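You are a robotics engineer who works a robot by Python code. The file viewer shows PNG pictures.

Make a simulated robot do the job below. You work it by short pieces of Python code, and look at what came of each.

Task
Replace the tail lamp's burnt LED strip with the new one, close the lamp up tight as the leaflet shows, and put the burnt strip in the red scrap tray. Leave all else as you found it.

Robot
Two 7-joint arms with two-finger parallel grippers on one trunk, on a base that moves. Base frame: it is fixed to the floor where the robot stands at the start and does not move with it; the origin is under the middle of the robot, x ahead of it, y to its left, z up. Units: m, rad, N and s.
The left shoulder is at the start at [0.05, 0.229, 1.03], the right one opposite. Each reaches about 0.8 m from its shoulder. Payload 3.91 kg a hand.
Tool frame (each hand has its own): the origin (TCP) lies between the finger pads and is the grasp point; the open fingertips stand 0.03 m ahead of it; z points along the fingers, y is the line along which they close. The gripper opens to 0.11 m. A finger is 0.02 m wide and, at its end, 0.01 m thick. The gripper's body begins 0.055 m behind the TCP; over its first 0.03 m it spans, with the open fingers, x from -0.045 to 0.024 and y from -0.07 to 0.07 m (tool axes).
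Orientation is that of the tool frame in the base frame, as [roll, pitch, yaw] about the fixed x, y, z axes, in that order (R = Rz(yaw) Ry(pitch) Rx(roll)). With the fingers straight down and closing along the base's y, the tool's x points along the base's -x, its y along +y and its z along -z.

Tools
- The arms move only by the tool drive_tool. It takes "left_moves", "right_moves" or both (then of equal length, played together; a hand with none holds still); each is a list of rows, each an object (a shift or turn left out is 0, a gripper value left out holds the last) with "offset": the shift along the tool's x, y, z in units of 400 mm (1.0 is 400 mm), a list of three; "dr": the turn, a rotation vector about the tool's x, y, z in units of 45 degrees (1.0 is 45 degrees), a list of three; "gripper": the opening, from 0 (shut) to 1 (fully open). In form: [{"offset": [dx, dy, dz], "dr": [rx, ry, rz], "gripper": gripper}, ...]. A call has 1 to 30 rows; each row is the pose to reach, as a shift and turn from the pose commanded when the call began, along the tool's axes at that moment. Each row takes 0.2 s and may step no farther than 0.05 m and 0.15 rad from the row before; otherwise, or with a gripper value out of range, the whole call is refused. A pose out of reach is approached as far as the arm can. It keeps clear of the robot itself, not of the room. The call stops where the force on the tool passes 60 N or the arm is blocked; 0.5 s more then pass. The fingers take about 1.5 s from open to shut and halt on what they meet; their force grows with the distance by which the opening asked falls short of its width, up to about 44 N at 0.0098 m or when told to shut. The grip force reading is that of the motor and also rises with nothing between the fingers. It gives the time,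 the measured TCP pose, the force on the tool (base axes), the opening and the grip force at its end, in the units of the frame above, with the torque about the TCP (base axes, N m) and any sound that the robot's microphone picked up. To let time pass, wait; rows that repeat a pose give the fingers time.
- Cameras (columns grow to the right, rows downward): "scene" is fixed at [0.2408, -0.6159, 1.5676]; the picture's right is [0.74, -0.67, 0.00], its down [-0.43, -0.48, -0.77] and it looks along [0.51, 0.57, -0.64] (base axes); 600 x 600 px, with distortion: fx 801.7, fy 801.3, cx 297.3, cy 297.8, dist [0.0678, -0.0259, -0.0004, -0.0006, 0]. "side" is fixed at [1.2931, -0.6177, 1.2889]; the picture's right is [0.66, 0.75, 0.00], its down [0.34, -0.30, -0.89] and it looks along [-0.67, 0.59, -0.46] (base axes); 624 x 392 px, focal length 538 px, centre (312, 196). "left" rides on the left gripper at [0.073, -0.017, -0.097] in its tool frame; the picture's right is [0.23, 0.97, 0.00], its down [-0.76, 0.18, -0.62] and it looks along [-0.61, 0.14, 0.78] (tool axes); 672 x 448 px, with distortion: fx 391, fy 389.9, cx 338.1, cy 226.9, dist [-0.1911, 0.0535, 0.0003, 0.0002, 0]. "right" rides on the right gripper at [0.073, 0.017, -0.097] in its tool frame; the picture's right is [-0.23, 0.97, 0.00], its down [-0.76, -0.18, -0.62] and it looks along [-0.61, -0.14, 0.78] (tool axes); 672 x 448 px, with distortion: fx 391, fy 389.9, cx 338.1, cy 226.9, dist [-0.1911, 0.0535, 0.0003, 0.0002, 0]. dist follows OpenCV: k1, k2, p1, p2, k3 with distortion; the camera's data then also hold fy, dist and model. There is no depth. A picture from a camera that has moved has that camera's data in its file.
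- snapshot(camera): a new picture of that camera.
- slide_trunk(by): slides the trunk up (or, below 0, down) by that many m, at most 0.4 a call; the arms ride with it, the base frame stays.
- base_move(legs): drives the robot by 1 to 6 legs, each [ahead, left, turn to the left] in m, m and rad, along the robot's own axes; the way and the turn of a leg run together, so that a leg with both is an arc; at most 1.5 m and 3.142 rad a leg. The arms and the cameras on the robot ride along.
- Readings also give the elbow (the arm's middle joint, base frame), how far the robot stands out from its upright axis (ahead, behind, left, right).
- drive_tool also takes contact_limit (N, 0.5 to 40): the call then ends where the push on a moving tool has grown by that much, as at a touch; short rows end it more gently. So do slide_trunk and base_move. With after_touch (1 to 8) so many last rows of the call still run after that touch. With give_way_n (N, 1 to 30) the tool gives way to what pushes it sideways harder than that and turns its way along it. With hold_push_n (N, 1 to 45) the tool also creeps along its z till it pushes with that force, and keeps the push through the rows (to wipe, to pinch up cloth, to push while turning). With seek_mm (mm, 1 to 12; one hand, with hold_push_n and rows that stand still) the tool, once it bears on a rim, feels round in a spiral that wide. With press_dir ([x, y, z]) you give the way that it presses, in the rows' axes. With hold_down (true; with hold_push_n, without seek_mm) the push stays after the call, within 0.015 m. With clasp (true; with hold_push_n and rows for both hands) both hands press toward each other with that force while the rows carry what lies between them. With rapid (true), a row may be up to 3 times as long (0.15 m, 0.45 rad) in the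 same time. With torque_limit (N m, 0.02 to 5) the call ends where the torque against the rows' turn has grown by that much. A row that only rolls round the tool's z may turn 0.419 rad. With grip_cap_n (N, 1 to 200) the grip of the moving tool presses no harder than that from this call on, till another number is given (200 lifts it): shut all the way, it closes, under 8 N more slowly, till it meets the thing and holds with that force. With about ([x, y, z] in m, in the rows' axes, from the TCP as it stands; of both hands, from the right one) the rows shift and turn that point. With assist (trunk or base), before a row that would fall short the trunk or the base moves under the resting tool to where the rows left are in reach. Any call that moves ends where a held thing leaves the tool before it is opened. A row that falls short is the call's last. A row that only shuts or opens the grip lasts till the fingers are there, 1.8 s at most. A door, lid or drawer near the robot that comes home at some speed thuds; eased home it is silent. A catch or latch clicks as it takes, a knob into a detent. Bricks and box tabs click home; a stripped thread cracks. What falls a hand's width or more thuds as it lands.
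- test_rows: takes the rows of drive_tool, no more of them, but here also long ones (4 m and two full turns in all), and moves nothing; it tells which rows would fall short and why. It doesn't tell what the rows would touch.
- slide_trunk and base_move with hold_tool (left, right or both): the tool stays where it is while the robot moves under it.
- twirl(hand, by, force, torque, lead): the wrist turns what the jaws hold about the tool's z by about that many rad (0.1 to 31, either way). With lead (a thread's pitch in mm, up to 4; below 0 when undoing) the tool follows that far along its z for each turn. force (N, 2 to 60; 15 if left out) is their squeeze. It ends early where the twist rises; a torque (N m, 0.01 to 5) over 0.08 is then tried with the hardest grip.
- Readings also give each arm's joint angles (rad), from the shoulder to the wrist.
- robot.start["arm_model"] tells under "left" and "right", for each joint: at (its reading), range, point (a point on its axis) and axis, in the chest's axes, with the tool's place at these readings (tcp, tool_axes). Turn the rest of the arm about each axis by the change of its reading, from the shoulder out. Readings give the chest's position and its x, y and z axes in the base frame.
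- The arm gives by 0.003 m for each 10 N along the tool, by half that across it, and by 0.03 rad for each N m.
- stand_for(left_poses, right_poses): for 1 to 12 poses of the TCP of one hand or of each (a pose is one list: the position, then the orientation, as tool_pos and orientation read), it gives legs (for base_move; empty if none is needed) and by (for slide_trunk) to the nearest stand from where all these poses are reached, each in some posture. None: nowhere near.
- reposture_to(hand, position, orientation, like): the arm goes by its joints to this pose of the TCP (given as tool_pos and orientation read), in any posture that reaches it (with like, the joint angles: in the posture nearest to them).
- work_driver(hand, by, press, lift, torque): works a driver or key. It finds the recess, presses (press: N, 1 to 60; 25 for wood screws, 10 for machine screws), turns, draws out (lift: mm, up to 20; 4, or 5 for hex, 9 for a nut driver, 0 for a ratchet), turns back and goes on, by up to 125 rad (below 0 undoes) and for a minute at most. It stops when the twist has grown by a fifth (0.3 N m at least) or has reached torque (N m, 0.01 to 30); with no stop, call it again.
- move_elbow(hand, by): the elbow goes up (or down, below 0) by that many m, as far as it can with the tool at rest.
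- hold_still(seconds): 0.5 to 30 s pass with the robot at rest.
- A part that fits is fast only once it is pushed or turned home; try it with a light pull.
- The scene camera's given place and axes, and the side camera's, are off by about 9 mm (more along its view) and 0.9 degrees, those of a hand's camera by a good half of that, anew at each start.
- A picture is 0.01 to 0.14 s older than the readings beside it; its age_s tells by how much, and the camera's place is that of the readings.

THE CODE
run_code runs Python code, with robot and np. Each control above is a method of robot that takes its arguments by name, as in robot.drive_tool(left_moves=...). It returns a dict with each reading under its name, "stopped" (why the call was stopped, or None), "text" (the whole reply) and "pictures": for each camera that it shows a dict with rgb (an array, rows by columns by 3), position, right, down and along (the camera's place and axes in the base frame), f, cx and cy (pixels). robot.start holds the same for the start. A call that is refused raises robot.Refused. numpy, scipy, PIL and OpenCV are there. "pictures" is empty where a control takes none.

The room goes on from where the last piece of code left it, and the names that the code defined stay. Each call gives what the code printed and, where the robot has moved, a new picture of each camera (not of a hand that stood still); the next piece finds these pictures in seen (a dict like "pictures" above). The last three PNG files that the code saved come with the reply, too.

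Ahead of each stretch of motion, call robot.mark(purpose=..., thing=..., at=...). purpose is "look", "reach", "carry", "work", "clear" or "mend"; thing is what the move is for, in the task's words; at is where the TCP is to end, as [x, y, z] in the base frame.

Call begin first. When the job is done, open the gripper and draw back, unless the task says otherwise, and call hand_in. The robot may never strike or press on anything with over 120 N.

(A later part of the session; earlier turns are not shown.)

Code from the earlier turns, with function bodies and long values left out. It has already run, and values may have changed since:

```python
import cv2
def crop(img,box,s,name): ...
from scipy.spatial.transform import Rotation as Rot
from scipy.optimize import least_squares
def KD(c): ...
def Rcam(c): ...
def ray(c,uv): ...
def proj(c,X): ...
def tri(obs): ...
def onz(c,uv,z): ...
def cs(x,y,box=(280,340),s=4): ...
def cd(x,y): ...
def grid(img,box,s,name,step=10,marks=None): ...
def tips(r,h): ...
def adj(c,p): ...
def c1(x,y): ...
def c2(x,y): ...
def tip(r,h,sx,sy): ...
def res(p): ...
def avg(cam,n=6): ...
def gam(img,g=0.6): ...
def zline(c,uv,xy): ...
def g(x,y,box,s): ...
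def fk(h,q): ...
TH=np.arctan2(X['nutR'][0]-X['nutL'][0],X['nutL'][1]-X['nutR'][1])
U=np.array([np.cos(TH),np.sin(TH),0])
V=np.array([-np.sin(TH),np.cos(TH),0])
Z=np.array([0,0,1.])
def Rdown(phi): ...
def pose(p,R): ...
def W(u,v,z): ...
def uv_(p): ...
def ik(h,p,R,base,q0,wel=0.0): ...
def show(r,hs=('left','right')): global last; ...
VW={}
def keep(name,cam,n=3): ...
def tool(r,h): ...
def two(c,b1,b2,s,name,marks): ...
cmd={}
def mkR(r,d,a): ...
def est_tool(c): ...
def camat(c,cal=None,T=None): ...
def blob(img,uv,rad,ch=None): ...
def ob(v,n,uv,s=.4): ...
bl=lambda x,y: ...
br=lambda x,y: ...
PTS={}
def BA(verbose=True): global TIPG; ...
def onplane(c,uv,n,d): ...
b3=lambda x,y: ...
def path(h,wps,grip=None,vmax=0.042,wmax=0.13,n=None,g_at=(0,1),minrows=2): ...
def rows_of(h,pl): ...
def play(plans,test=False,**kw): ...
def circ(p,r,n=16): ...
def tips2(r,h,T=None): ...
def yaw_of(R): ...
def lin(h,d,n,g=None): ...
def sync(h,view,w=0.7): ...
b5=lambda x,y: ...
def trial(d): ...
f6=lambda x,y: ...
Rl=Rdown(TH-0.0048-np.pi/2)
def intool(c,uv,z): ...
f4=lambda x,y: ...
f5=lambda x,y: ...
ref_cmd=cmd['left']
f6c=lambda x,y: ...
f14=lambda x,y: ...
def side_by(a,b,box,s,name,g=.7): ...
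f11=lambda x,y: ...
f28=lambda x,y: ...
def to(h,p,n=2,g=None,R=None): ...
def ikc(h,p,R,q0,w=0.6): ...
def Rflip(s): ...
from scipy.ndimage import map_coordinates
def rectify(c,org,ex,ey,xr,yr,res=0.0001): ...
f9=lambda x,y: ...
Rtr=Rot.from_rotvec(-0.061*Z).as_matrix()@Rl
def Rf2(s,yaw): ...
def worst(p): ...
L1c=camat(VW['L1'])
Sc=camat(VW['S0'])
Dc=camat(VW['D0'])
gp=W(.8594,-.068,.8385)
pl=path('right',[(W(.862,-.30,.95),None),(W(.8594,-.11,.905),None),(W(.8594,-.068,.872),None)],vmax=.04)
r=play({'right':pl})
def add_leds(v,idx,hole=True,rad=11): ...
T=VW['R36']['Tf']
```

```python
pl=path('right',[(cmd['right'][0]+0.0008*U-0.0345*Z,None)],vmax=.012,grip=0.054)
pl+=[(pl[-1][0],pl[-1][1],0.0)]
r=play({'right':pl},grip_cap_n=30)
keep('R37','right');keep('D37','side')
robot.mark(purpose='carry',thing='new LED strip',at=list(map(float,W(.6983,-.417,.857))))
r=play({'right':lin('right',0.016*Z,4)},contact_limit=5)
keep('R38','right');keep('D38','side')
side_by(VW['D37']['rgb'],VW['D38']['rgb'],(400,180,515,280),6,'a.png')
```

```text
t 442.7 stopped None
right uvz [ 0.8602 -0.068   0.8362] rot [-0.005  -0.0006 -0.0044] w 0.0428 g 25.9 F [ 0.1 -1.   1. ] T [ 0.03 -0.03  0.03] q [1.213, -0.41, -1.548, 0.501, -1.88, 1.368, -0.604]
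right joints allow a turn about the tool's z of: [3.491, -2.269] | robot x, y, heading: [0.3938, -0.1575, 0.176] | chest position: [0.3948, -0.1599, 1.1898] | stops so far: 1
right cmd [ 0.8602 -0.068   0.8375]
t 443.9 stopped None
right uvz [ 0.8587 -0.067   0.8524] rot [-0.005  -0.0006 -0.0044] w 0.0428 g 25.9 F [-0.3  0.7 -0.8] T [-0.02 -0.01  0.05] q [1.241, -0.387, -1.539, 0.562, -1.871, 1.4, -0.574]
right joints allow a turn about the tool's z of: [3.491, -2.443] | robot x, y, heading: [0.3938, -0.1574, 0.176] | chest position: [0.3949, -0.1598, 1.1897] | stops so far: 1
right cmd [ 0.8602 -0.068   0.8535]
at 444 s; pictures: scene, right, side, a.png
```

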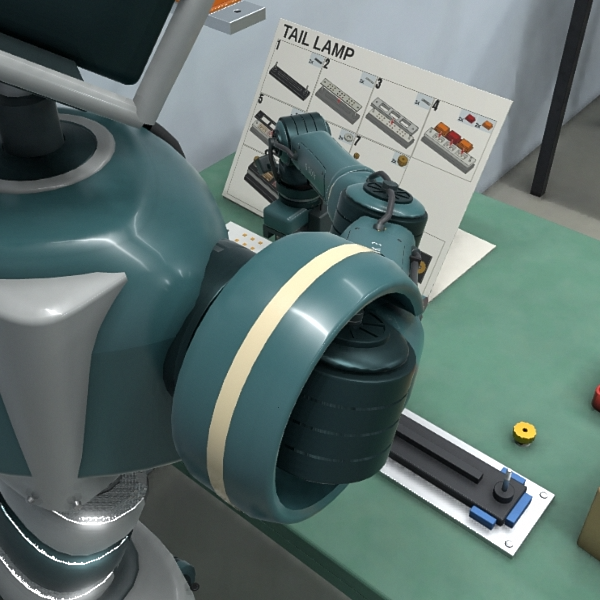

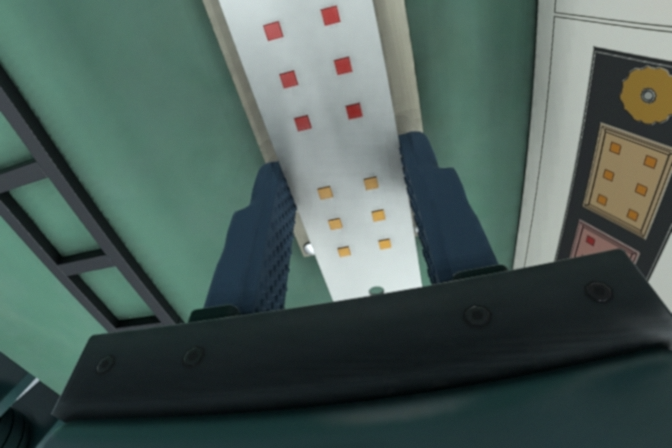

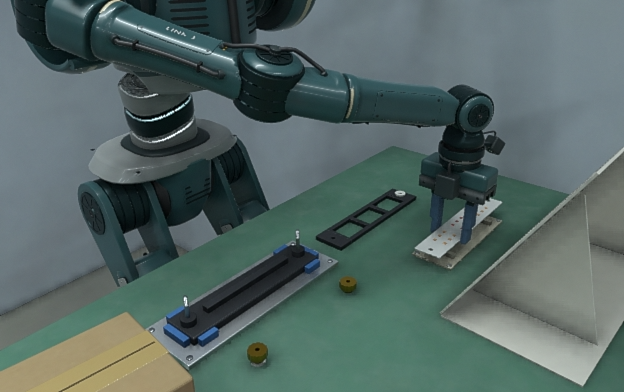

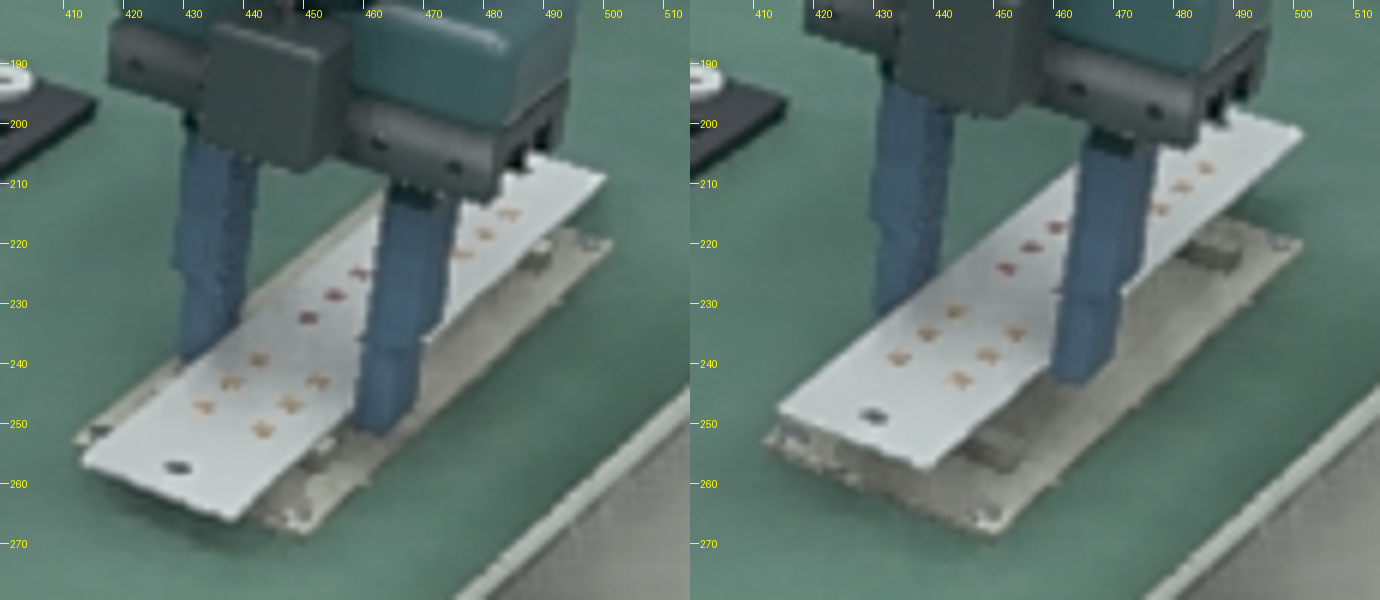

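```python
LX=np.array([.078,.062,.046,.016,0,-.016,-.046,-.062,-.078])
def strip_in_hand(v,guess=(0.041,0,0.024)):
    c=camat(VW[v],T=(np.zeros(3),np.eye(3)));M=[];uv=[]
    for sy in(-1,1):
        for i in range(3,9):
            m=np.array([LX[i],sy*.009,0]);pp=proj(c,m+guess)
            if pp[1]<14: continue
            M.append(m);uv.append(blob(VW[v]['rgb'],blob(VW[v]['rgb'],pp,15 if i<6 else 11.5,2),15 if i<6 else 11.5,2))
    M=np.array(M);uv=np.array(uv)
    f=lambda p:np.r_[(proj(c,Rot.from_rotvec(p[3:]).apply(M)+p[:3])-uv).ravel(),p[3:5]*20]
    s=least_squares(f,np.r_[guess,0,0,0]);R=Rot.from_rotvec(s.x[3:]).as_matrix()
    print(v,s.x,'rms',np.sqrt(np.mean(s.fun**2)).round(2));return s.x[:3],R
for v in('R37','R38'): sp,sR=strip_in_hand(v)
hL=sp+sR@[.108,0,0];hR=sp+sR@[-.108,0,0];print(hL,hR)
def shift(a,b,box):
    A=cv2.cvtColor(a,cv2.COLOR_RGB2GRAY).astype(np.float32);B=cv2.cvtColor(b,cv2.COLOR_RGB2GRAY).astype(np.float32)
    yy,xx=np.mgrid[box[1]:box[3],box[0]:box[2]];t=A[yy,xx]
    f=lambda p:(map_coordinates(B,[yy+p[1],xx+p[0]],order=3)*p[2]+p[3]-t).ravel()
    return least_squares(f,[0.01,0.01,1,0],loss='soft_l1',f_scale=8,diff_step=None,x_scale=[1,1,.1,10]).x[:2]
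for a,b in(('D25','D38'),('D27','D38')):
    print(a,b,shift(VW[a]['rgb'],VW[b]['rgb'],(179,307,197,329)),shift(VW[a]['rgb'],VW[b]['rgb'],(290,240,306,257)))
side_by(VW['D21']['rgb'],VW['D38']['rgb'],(172,288,202,332),20,'a.png',.8)
side_by(VW['D21']['rgb'],VW['D38']['rgb'],(282,222,312,262),20,'b.png',.8)
```

```text
R37 [ 0.0406 -0.0003  0.0244  0.0041  0.0155 -0.0093] rms 0.08
R38 [ 0.0406 -0.0003  0.0244  0.004   0.0155 -0.0092] rms 0.08
[ 0.1486 -0.0013  0.0227] [-0.0674  0.0007  0.0261]
D25 D38 [-0.5076  0.0165] [-0.0555 -0.0502]
D27 D38 [-0.0303  0.0436] [-0.0067 -0.0297]
at 444 s; pictures: a.png, b.png
```

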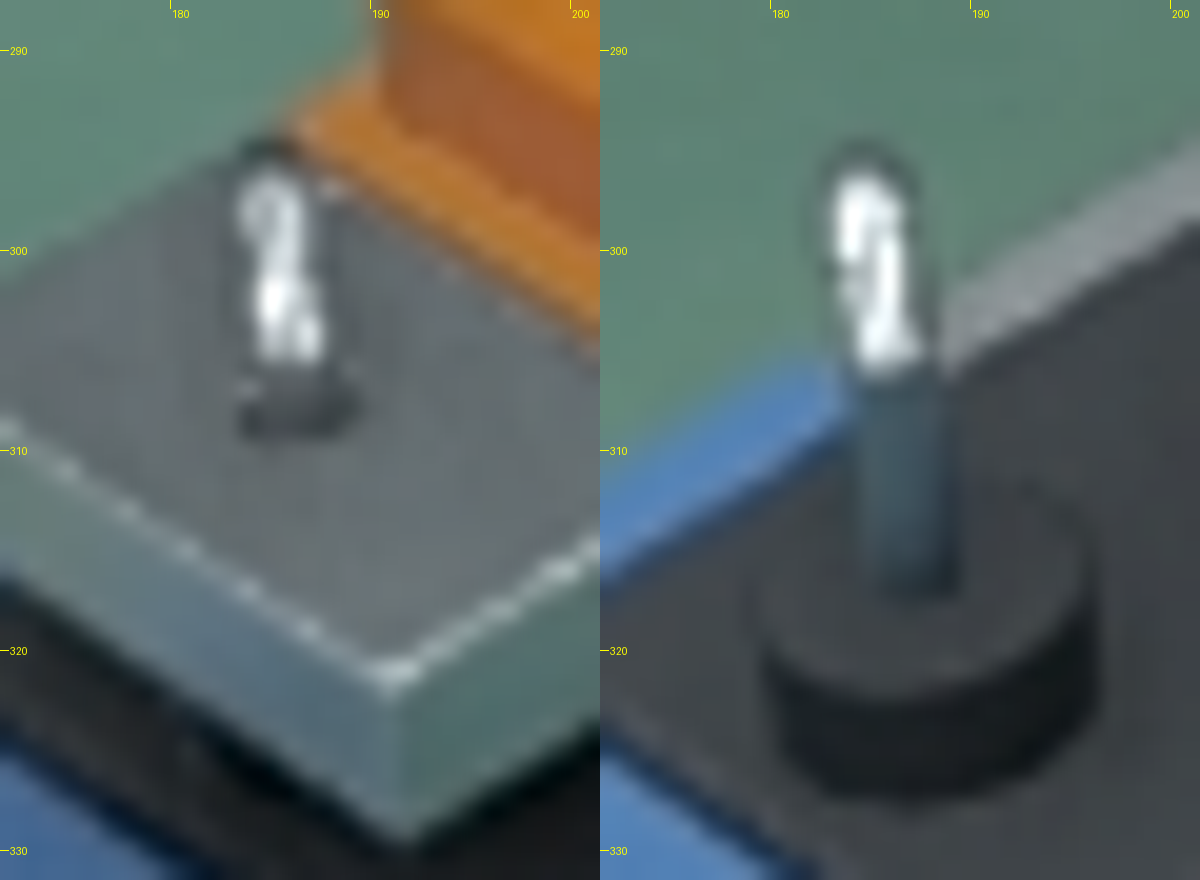

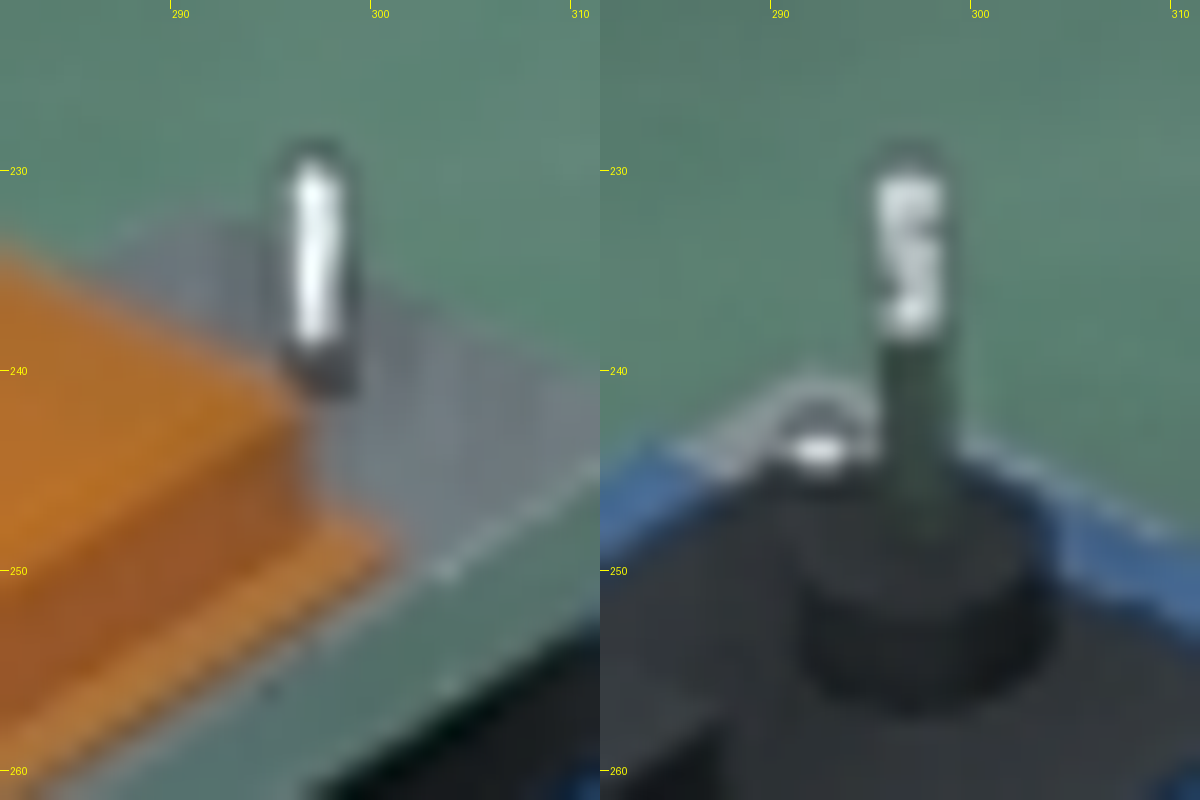

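```python
print('rack shifts px',shift(VW['D35']['rgb'],VW['D37']['rgb'],(424,253,434,262)),shift(VW['D35']['rgb'],VW['D37']['rgb'],(494,206,504,214)))
studL=np.r_[PTS['nutL'][:2],0.866];studR=np.r_[PTS['nutR'][:2],0.866]-0.0003*U-0.0002*V
print(uv_(studL),uv_(studR))
yawS=np.arctan2(-(uv_(studL)[0]-uv_(studR)[0]),0.2156)
Rs=Rdown(TH-np.pi/2+yawS-0.007)
Rs_cmd=Rot.from_rotvec(0.000*U).as_matrix()@Rs
cen=(studL+studR)/2
hov=np.r_[(cen-Rs@np.array([0.0406,-0.0003,0]))[:2],0.8725+0.0244]
print(yawS,uv_(hov))
cmd['right']=(cmd['right'][0]+np.array([-0.0004,0.0004,-0.0008]),cmd['right'][1])
pl=path('right',[(W(.84,-.13,.895),None),(W(.74,-.34,.912),Rs_cmd),(hov+0.01*Z+0.003*V,None),(hov,None)],vmax=.035)
r=play({'right':pl})
keep('R39','right');keep('D39','side',5);keep('S39','scene',5)
grid(gam(VW['D39']['rgb'],1),(140,195,345,370),6,'c.png')
```

```text
rack shifts px [0.4219 0.202 ] [0.0885 0.0096]
[ 0.6987 -0.2685  0.866 ] [ 0.6975 -0.4843  0.866 ]
-0.005896663579356626 [ 0.6979 -0.417   0.8969]
t 447.2 stopped None
right uvz [ 0.6986 -0.416   0.8988] rot [ 0.001  -0.0046 -0.0114] w 0.0428 g 26.6 F [-0.2 -0.5  0.1] T [-0.02  0.01 -0.01] q [1.187, 1.028, -1.538, 2.264, -1.918, 1.471, -0.286]
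right joints allow a turn about the tool's z of: [3.316, -2.793] | robot x, y, heading: [0.3939, -0.1574, 0.176] | chest position: [0.3949, -0.1598, 1.1897] | stops so far: 1
right cmd [ 0.6979 -0.417   0.8969]
at 447 s; pictures: scene, right, side, c.png
```

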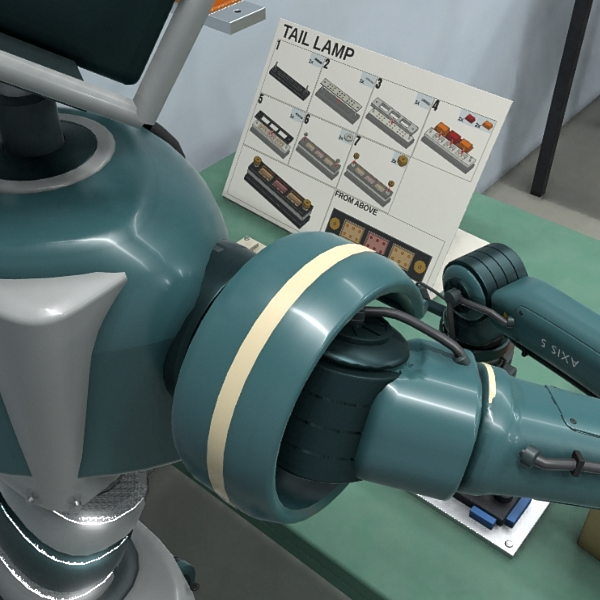

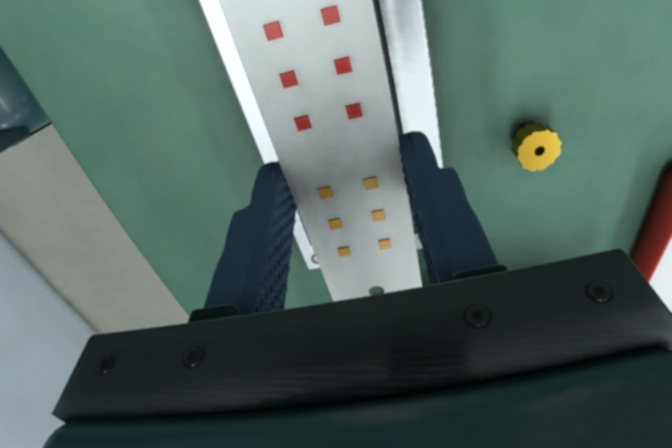

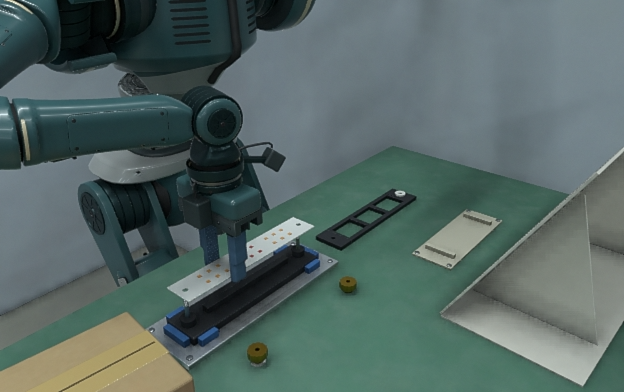

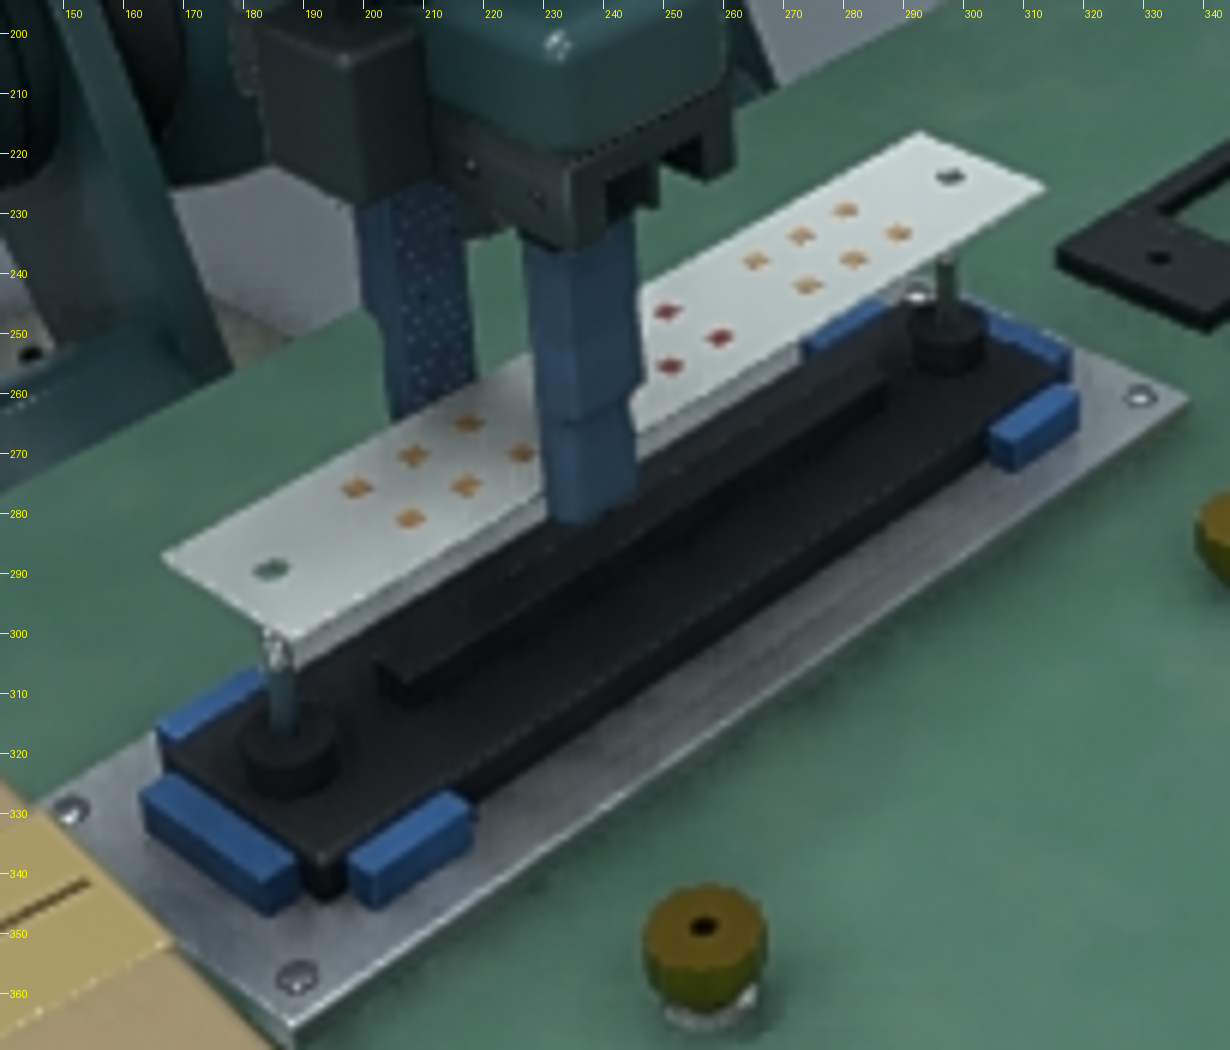

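```python
def fit_strip(vd,vr,feats):
    d=camat(VW[vd]);T=est_tool(VW[vr])
    M=np.array([m for m,uv in feats]);UV=np.array([blob(VW[vd]['rgb'],uv,3.6 if abs(m[0])>.1 else 3.2,None if abs(m[0])>.1 else 2) for m,uv in feats])
    p0=T[0]+T[1]@sp;R0=T[1]@Rot.from_rotvec([0,0.008,-0.008]).as_matrix()
    def f(p):
        R=Rot.from_rotvec(p[3:]).as_matrix()@R0
        return np.r_[((proj(d,M@R.T+p0+p[:3])-UV)/0.3).ravel(),p[:3]/0.0007,p[3:]/0.006]
    s=least_squares(f,np.zeros(6),x_scale=1e-3);R=Rot.from_rotvec(s.x[3:]).as_matrix()@R0;c_=p0+s.x[:3]
    print('corr',uv_(s.x[:3]),uv_(s.x[3:]),'res',np.round(s.fun[:-6].reshape(-1,2)*.3,1)[:2].tolist(),np.sqrt(np.mean(s.fun[:-6]**2))*.3)
    a,b=c_+R@[.108,0,0],c_+R@[-.108,0,0]
    print('L hole-stud',uv_(a-studL),'R',uv_(b-studR))
    print('by ray only',uv_(zline(d,UV[0],studL[:2])-studL),uv_(zline(d,UV[1],studR[:2])-studR))
    return a,b
fe=[((.108,0,0),f6c(950,177)),((-.108,0,0),f6c(271,570))]
f6d=lambda x,y:cs(x,y,(140,195),6)
fe=[((.108,0,0),f6d(950,177)),((-.108,0,0),f6d(271,570))]
for i,uv in[(0,(846,210)),(1,(801,236)),(2,(755,261)),(3,(667,312)),(6,(468,424)),(7,(414,456)),(8,(356,488))]: fe.append(((LX[i],-.009,0),f6d(*uv)))
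for i,uv in[(0,(899,233)),(1,(853,259)),(2,(806,286)),(3,(720,338)),(4,(670,366)),(7,(466,486)),(8,(410,519))]: fe.append(((LX[i],.009,0),f6d(*uv)))
hLw,hRw=fit_strip('D39','R39',fe)
c=camat(VW['R39']);a=blob(VW['R39']['rgb'],(539.5,150.5),8);print('nut check',uv_(onz(c,a,PTS['nutRt'][2])-PTS['nutRt']),uv_(est_tool(VW['R39'])[0]))
```

```text
corr [0.0005 0.0008 0.0001] [-0.0063  0.0003 -0.0025] res [[0.1, -0.3], [-0.0, -0.2]] 0.10589632075938077
L hole-stud [0.0019 0.0011 0.0088] R [0.0017 0.0009 0.0085]
by ray only [0.0015 0.0014 0.0081] [0.001  0.0014 0.0076]
nut check [-0.0004  0.0009  0.    ] [ 0.6991 -0.4167  0.899 ]
at 447 s; pictures: none, as the robot has not moved
```

```python
p,R=cmd['right'];p=p-0.0014*U-0.0007*V
pl=[(p-0.002*Z,R,None),(p-0.004*Z,R,None)]+[(p-(0.004+0.002*(i+1))*Z,R,None) for i in range(6)]
r=play({'right':pl},contact_limit=2.5)
keep('R40','right');keep('D40','side',4)
grid(gam(VW['D40']['rgb'],1),(140,195,345,370),6,'c.png');strip_in_hand('R40')
```

```text
t 449.1 stopped None
right uvz [ 0.6963 -0.4176  0.8815] rot [ 0.001  -0.0046 -0.0114] w 0.0428 g 26.7 F [ 0.1 -0.5 -0.6] T [-0.01  0.   -0.01] q [1.15, 1.025, -1.559, 2.244, -1.963, 1.438, -0.291]
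right joints allow a turn about the tool's z of: [3.316, -2.793] | robot x, y, heading: [0.3938, -0.1574, 0.176] | chest position: [0.3949, -0.1598, 1.1897] | stops so far: 1
right cmd [ 0.6965 -0.4177  0.8809]
R40 [ 0.0406 -0.0004  0.0245  0.0063  0.0154 -0.0093] rms 0.08
at 449 s; pictures: scene, right, side, c.png
```

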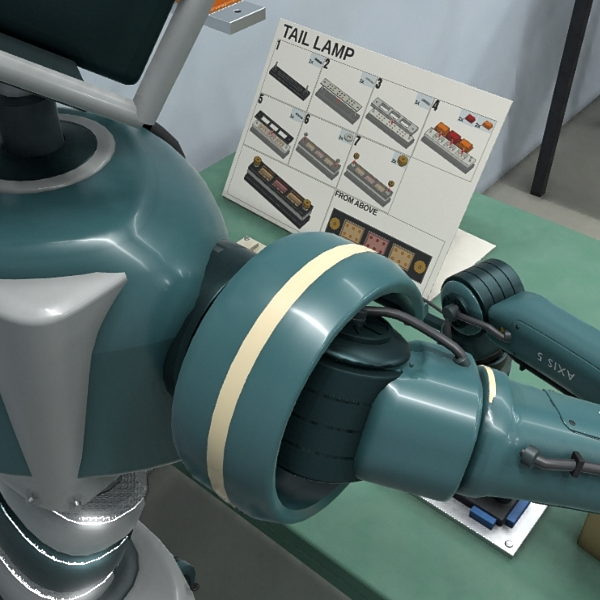

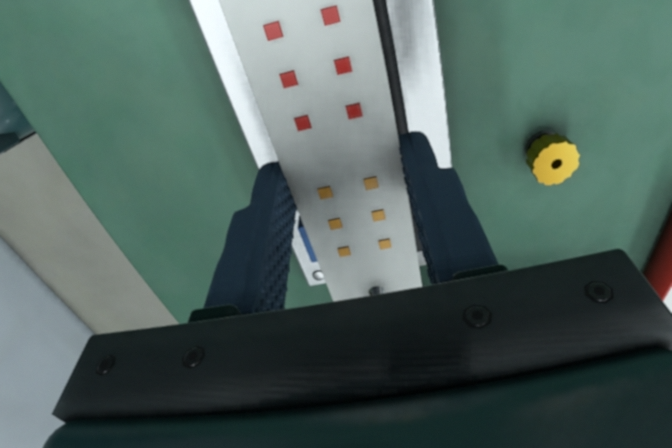

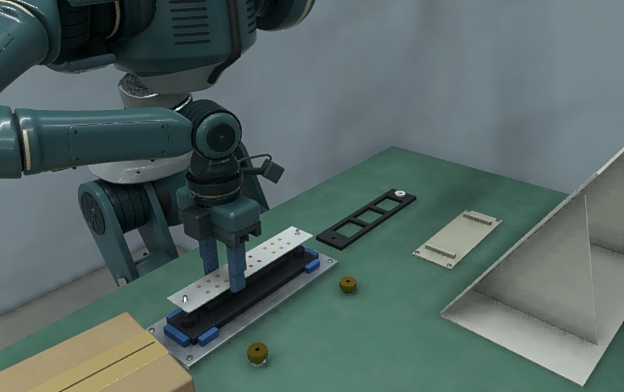

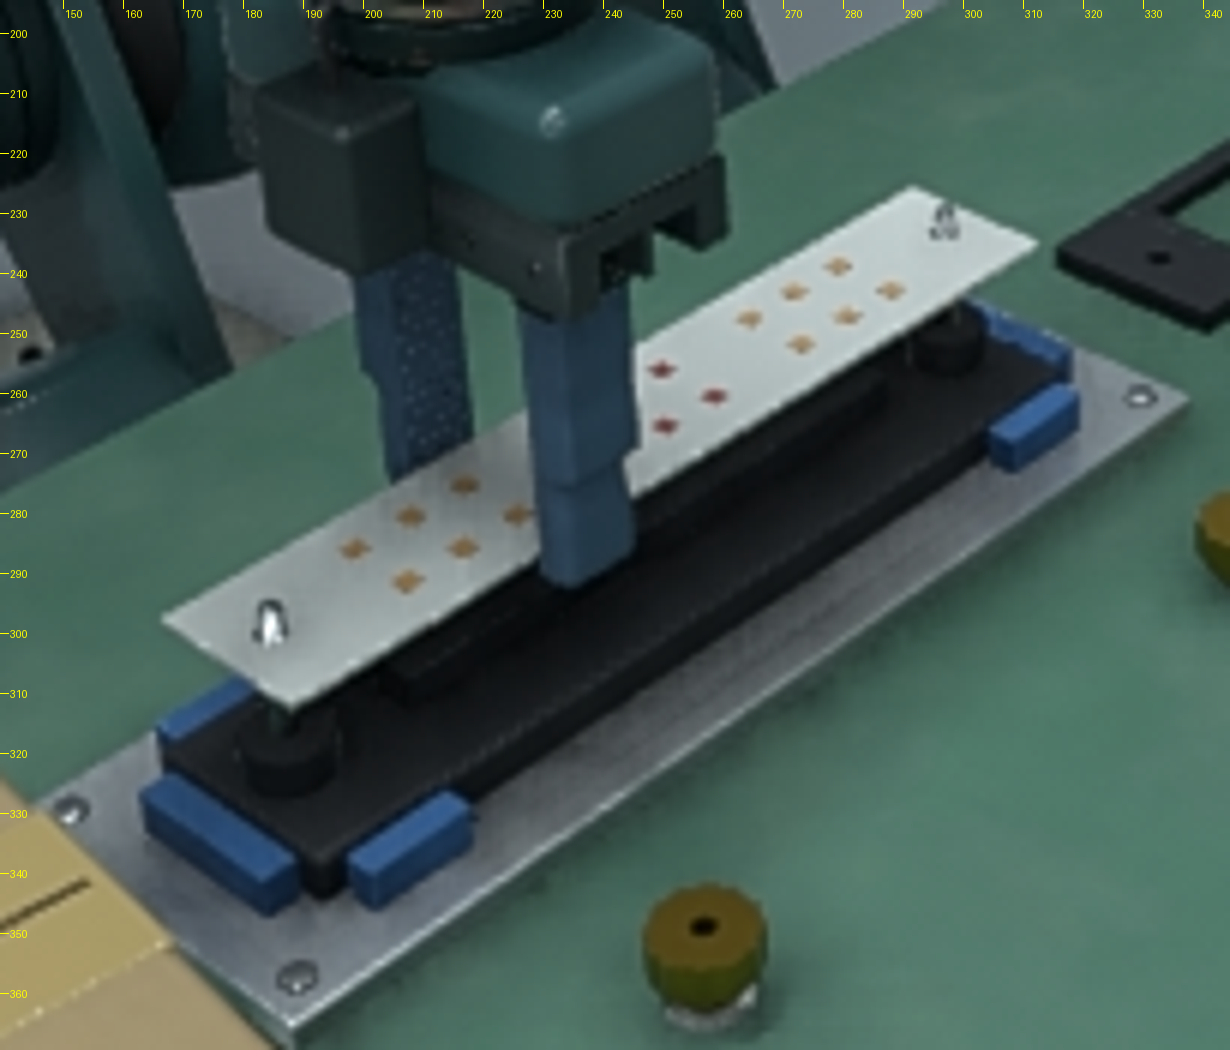

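```python
p,R=cmd['right'];p=p+0.0004*U
zs=[.005,.010,.015,.019,.0215,.0235,.0255,.027,.0285]
r=play({'right':[(p-z*Z,R,None) for z in zs]},contact_limit=3)
seatR=p.copy()
keep('R41','right');keep('D41','side',4)
grid(gam(VW['D41']['rgb'],1),(140,195,345,370),6,'c.png');strip_in_hand('R41');print(uv_(est_tool(VW['R41'])[0]))
```

```text
STOPPED: cmd from reading
t 451.2 stopped stopped in row 8 (right hand): the force on the tool changed by as much as was asked; the commanded pose now lies on the row's line, as far along as the tool got
right uvz [ 0.6976 -0.4191  0.8563] rot [-0.001  -0.0046 -0.0114] w 0.0428 g 25.9 F [0.  0.2 0.6] T [-0.05 -0.01 -0.01] q [1.103, 1.009, -1.585, 2.204, -2.025, 1.396, -0.295]
right joints allow a turn about the tool's z of: [3.665, -2.793] | robot x, y, heading: [0.3938, -0.1574, 0.176] | chest position: [0.3949, -0.1598, 1.1897] | stops so far: 1 | stopped in row 8 (right hand): the force on the tool changed by as much as was asked; the commanded pose now lies on the row's line, as far along as the tool got
right cmd [ 0.6976 -0.4191  0.8563]
R41 [ 0.0406 -0.0003  0.0245  0.0057  0.0151 -0.0091] rms 0.09
[ 0.6981 -0.4189  0.8569]
at 451 s; pictures: scene, right, side, c.png
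```

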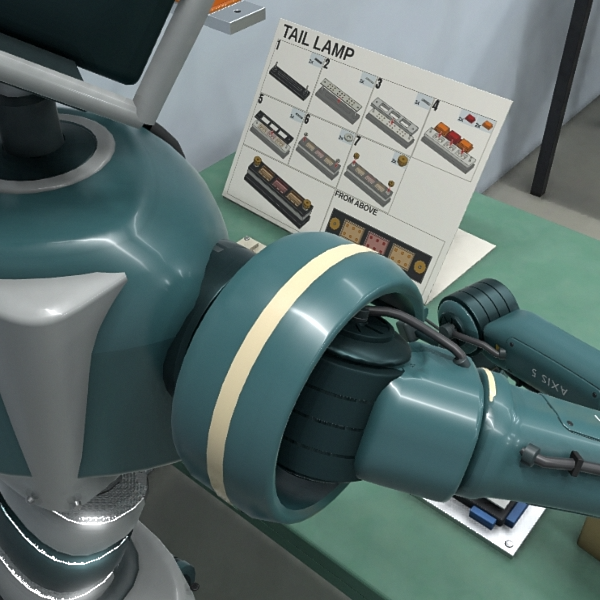

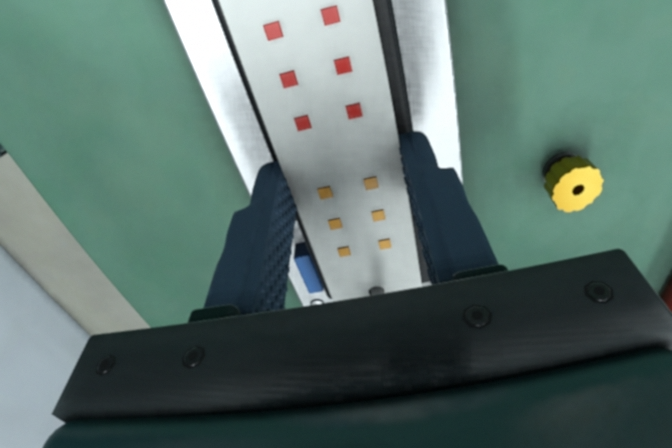

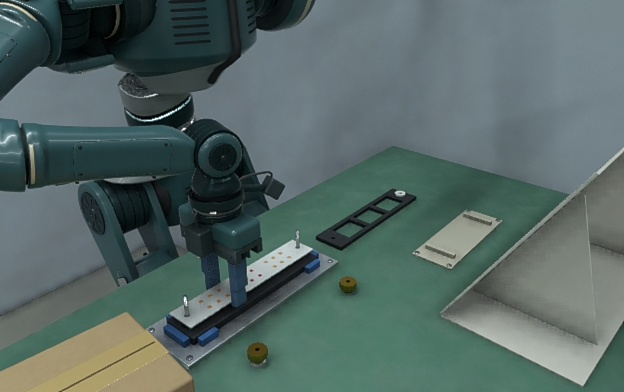

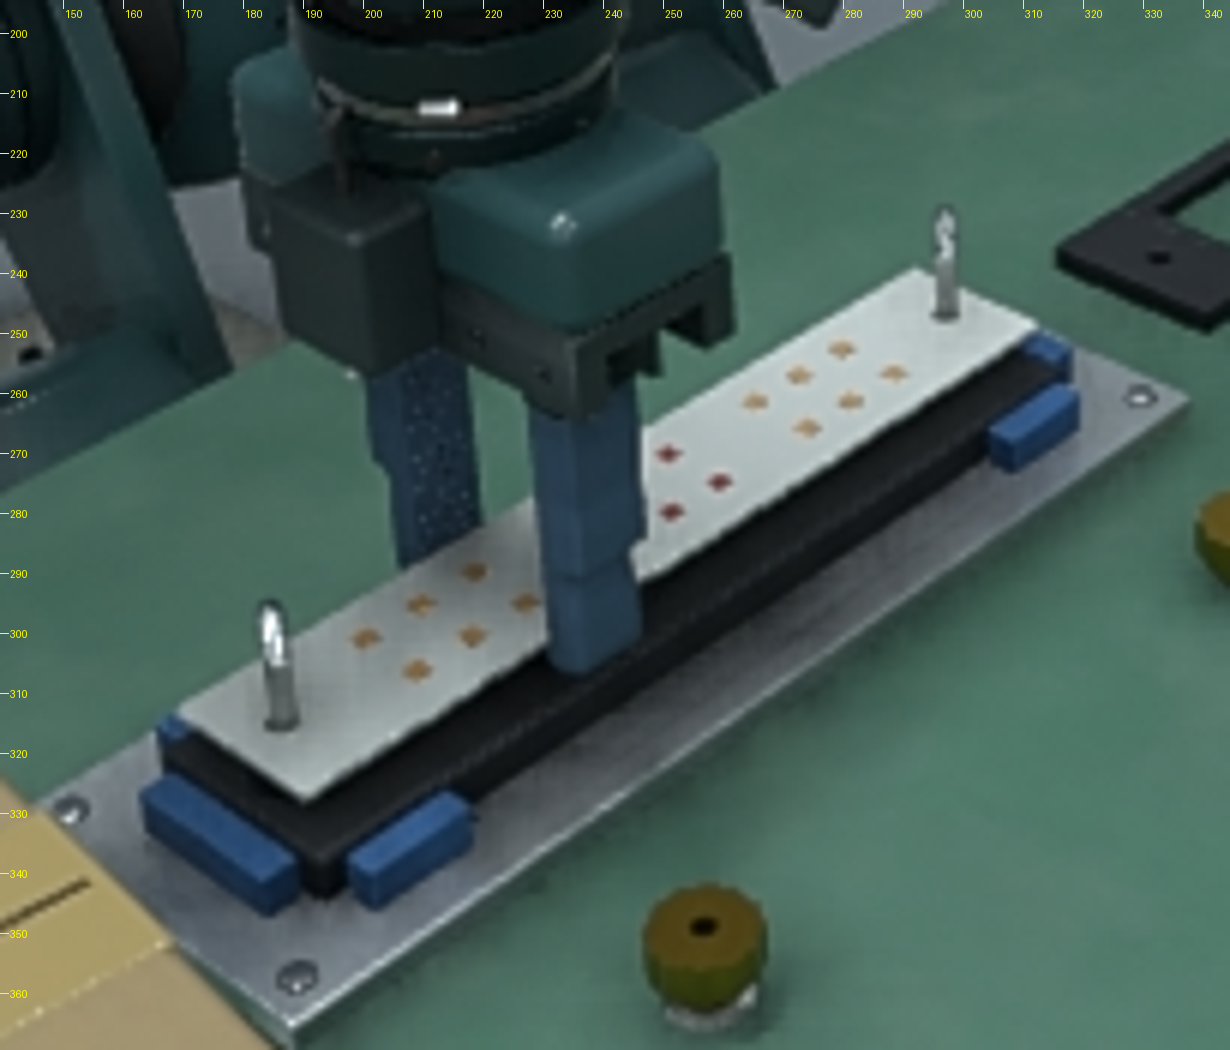

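```python
cmd['right']=(np.r_[seatR[:2],0.8560],cmd['right'][1])
robot.mark(purpose='clear',thing='new LED strip',at=list(map(float,W(.72,-.62,.98))))
r=play({'right':[(cmd['right'][0],cmd['right'][1],0.056/0.11)]})
robot.mark(purpose='carry',thing="tail lamp's reflector with its lenses",at=list(map(float,ref_cmd[0])))
Rp=path('right',[(W(.698,-.42,.91),None),(W(.705,-.48,.965),None),(W(.72,-.62,.98),Rl)],grip=0.04,g_at=(.5,1))
Rtl=Rot.from_rotvec(-0.002*U).as_matrix()@Rl
Lp=path('left',[(W(.71,-.20,1.12),None),(W(.70,-.36,.96),Rtl),(W(.6994,-.3772,.909),None)],vmax=.033)
print(len(Rp),len(Lp));play({'left':Lp,'right':Rp},test=True)
r=play({'left':Lp,'right':Rp})
keep('L42','left');keep('D42','side',5);keep('S42','scene',5)
print(uv_(est_tool(VW['L42'])[0]),uv_(est_tool(VW['L25'])[0]))
print('side R',shift(VW['D25']['rgb'],VW['D42']['rgb'],(174,272,200,290)),'L',shift(VW['D25']['rgb'],VW['D42']['rgb'],(272,208,304,228)))
print('in hand',shift(VW['L25']['rgb'],VW['L42']['rgb'],(295,90,420,160)))
side_by(VW['D25']['rgb'],VW['D42']['rgb'],(150,195,330,350),4,'a.png',.8)
```

```text
t 451.7 stopped None
right uvz [ 0.6976 -0.419   0.8563] rot [-0.001  -0.0046 -0.0114] w 0.056 g 0.1 F [ 0.6 -0.3 -0.9] T [ 0.04 -0.01  0.  ] q [1.103, 1.007, -1.585, 2.204, -2.025, 1.396, -0.295]
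right joints allow a turn about the tool's z of: [3.665, -2.793] | robot x, y, heading: [0.3938, -0.1574, 0.176] | chest position: [0.3949, -0.1598, 1.1897] | stops so far: 1
right cmd [ 0.6969 -0.4177  0.856 ]
9 19
every row is in reach
t 455.9 stopped None
left uvz [ 0.697  -0.3762  0.9077] rot [ 0.008   0.0026 -0.0083] w 0.051 g 26.1 F [-0.3 -0.5 -1.2] T [-0.01 -0.01 -0.03] q [1.665, -0.332, -1.967, 1.396, 1.747, -1.175, 0.075]
right uvz [ 0.7218 -0.6204  0.9805] rot [-0.001   0.0046 -0.0054] w 0.0397 g 0.1 F [ 0.3 -0.8  0.7] T [ 0.    0.02 -0.03] q [1.274, 1.557, -1.344, 2.061, -1.606, 1.515, -1.037]
left joints allow a turn about the tool's z of: [2.967, -2.967] | right joints allow a turn about the tool's z of: [4.014, -1.92] | robot x, y, heading: [0.3938, -0.1574, 0.176] | chest position: [0.3953, -0.1596, 1.1919] | stops so far: 1
left cmd [ 0.6994 -0.3772  0.909 ]
right cmd [ 0.72 -0.62  0.98]
[ 0.6974 -0.3759  0.9071] [ 0.6998 -0.3773  0.9096]
side R [ 0.0163 -0.5531] L [-0.0207 -0.0123]
in hand [ 0.2888 -1.676 ]
at 456 s; pictures: scene, right, left, side, a.png
```

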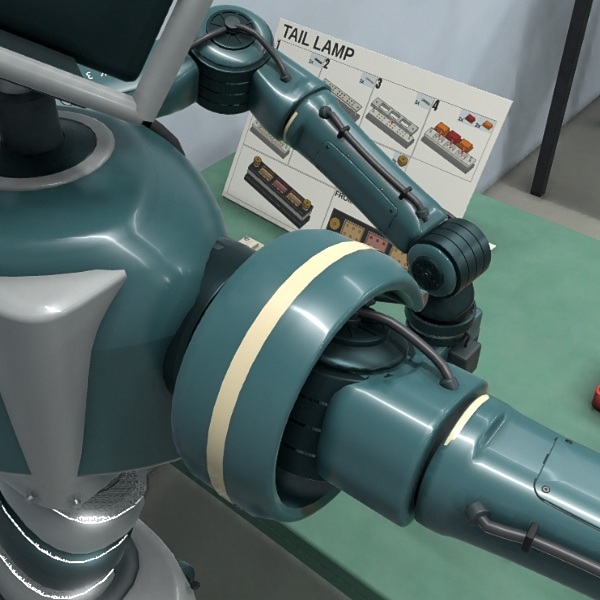

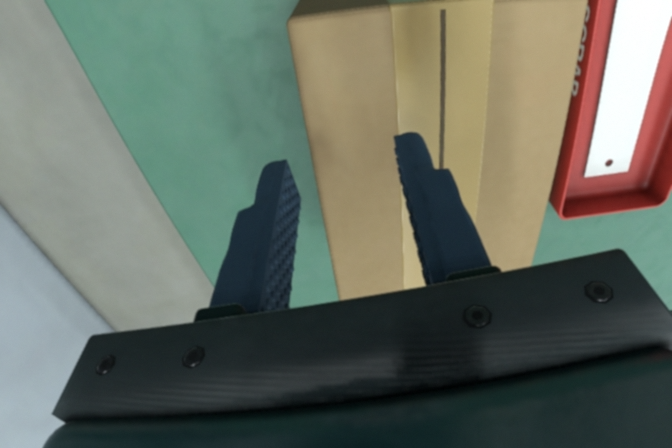

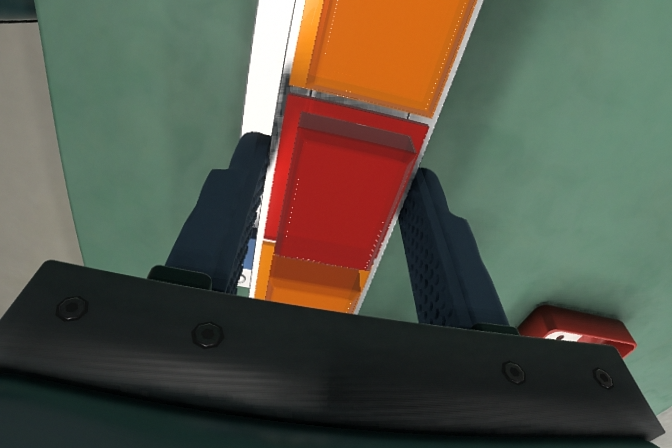

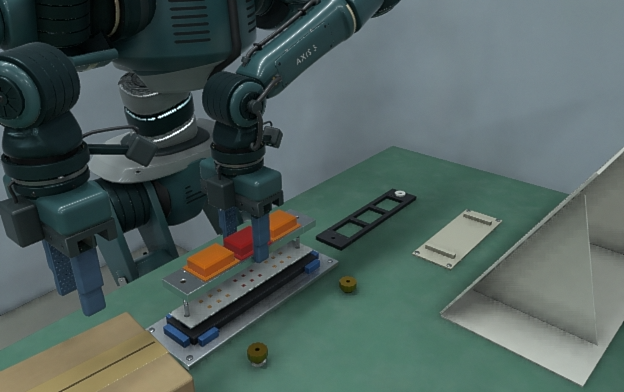

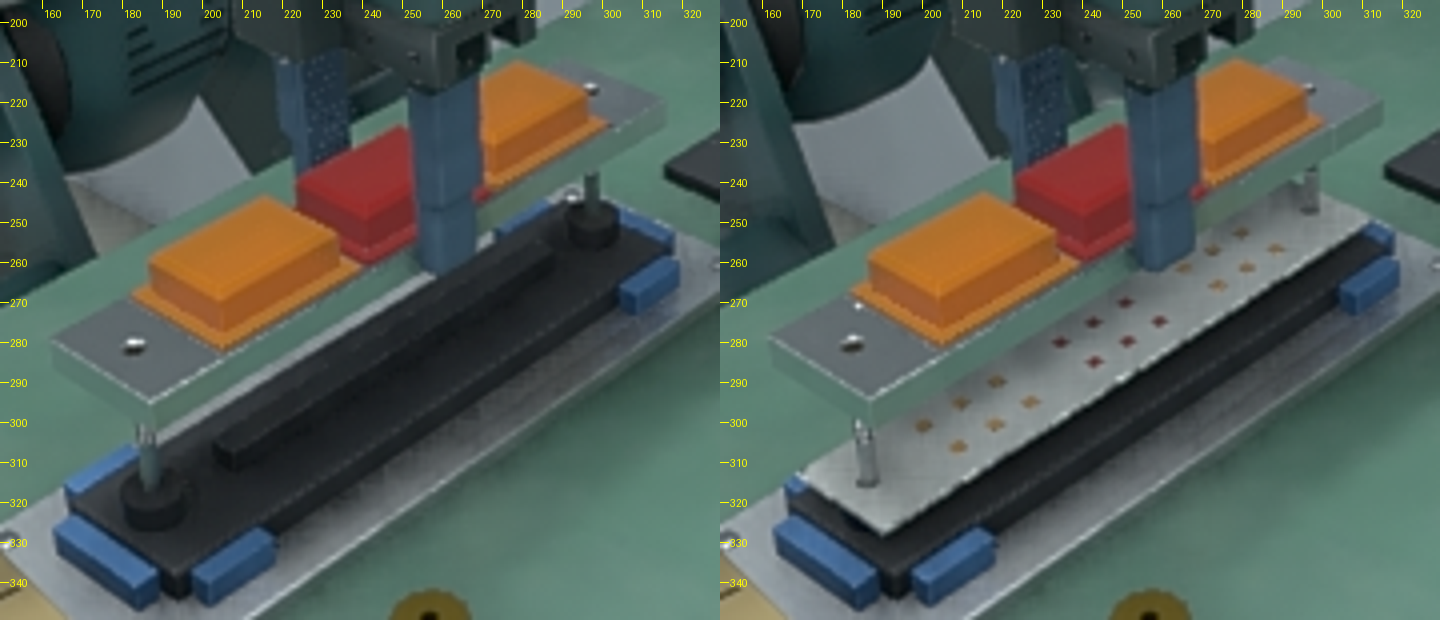

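```python
for b in('L27','L28','L32','L33','L42'):
    print(b,'red near',shift(VW['L25']['rgb'],VW[b]['rgb'],(295,108,420,165)).round(2),'red far',shift(VW['L25']['rgb'],VW[b]['rgb'],(278,240,368,280)).round(2),'orange',shift(VW['L25']['rgb'],VW[b]['rgb'],(296,70,330,94)).round(2))
side_by(VW['L25']['rgb'],VW['L42']['rgb'],(275,70,440,170),4.3,'a.png',.8)
side_by(VW['L25']['rgb'],VW['L42']['rgb'],(245,215,385,315),5,'b.png',.8)
```

```text
L27 red near [0.   0.03] red far [-0.    0.01] orange [0.02 0.01]
L28 red near [0.01 0.02] red far [-0.03  0.01] orange [-0.02 -0.08]
L32 red near [0.01 0.01] red far [-0.    0.04] orange [-0.01 -0.02]
L33 red near [0.01 0.11] red far [0.01 0.01] orange [-0.01 -0.  ]
L42 red near [ 0.18 -1.77] red far [0.01 0.  ] orange [0.01 0.  ]
at 456 s; pictures: a.png, b.png
```

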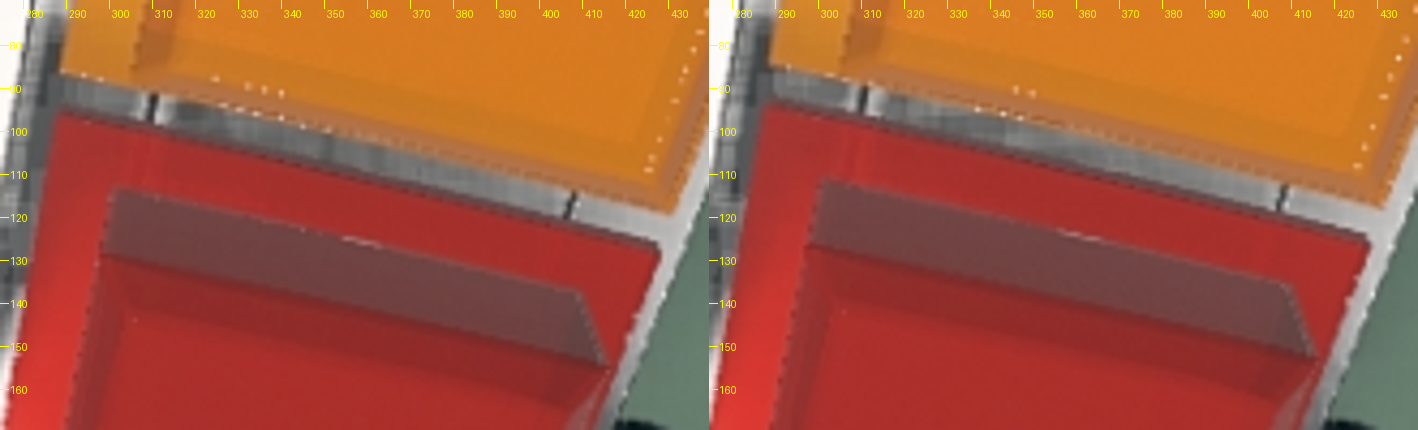

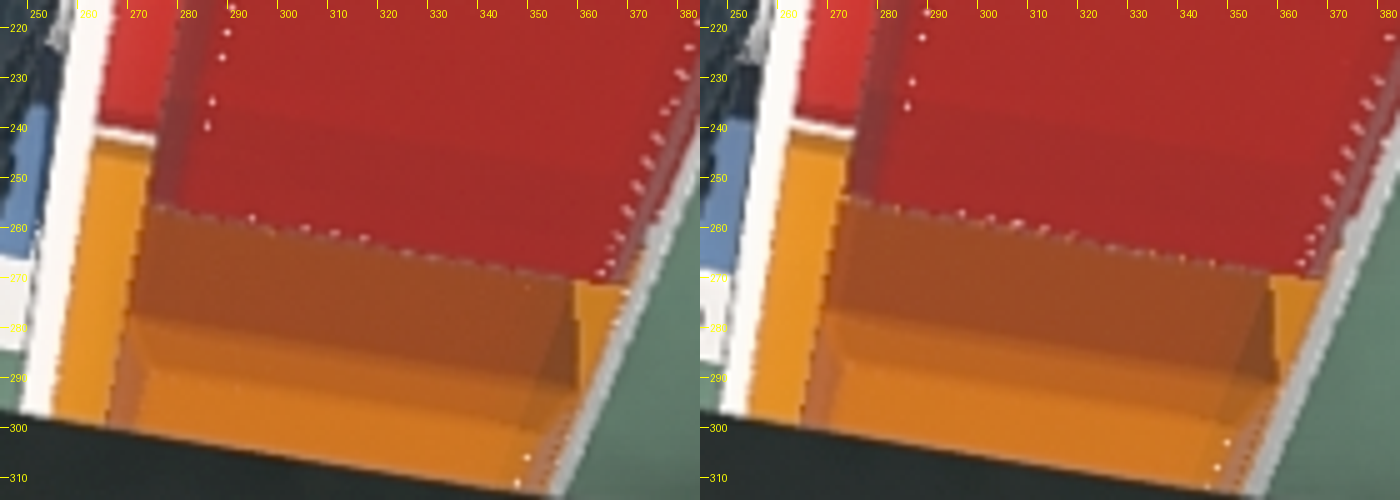

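```python
p,R=cmd['left'];p=p+0.0012*U-0.0017*V;R=Rot.from_rotvec(-0.002*U+0.001*Z).as_matrix()@R
zs=[0,.003,.006,.009,.012,.016,.021,.026,.031,.035,.038,.040,.042,.0435,.045]
r=play({'left':[(p-z*Z,R,None) for z in zs]},contact_limit=4)
seatL=p.copy()
keep('L43','left');keep('D43','side',4)
print(uv_(est_tool(VW['L43'])[0]))
print('side R',shift(VW['D24']['rgb'],VW['D43']['rgb'],(168,300,200,328)),'L',shift(VW['D24']['rgb'],VW['D43']['rgb'],(272,232,314,256)))
side_by(VW['D24']['rgb'],VW['D43']['rgb'],(150,205,330,350),4,'a.png',.8)
```

```text
STOPPED: cmd from reading
t 459.4 stopped stopped in row 15 (left hand): the force on the tool changed by as much as was asked; the commanded pose now lies on the row's line, as far along as the tool got
left uvz [ 0.699  -0.3777  0.8672] rot [ 0.004   0.0026 -0.0044] w 0.051 g 25.6 F [-0.6 -0.1  0.8] T [-0.01 -0.02 -0.02] q [1.506, -0.323, -1.944, 1.34, 1.593, -1.22, 0.072]
left joints allow a turn about the tool's z of: [2.967, -2.967] | robot x, y, heading: [0.3938, -0.1575, 0.176] | chest position: [0.3961, -0.16, 1.1873] | stops so far: 1 | stopped in row 15 (left hand): the force on the tool changed by as much as was asked; the commanded pose now lies on the row's line, as far along as the tool got
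left cmd [ 0.699  -0.3777  0.8672]
[ 0.6989 -0.3776  0.8672]
side R [-0.2446 -0.0057] L [-0.1213 -0.0191]
at 459 s; pictures: scene, left, side, a.png
```

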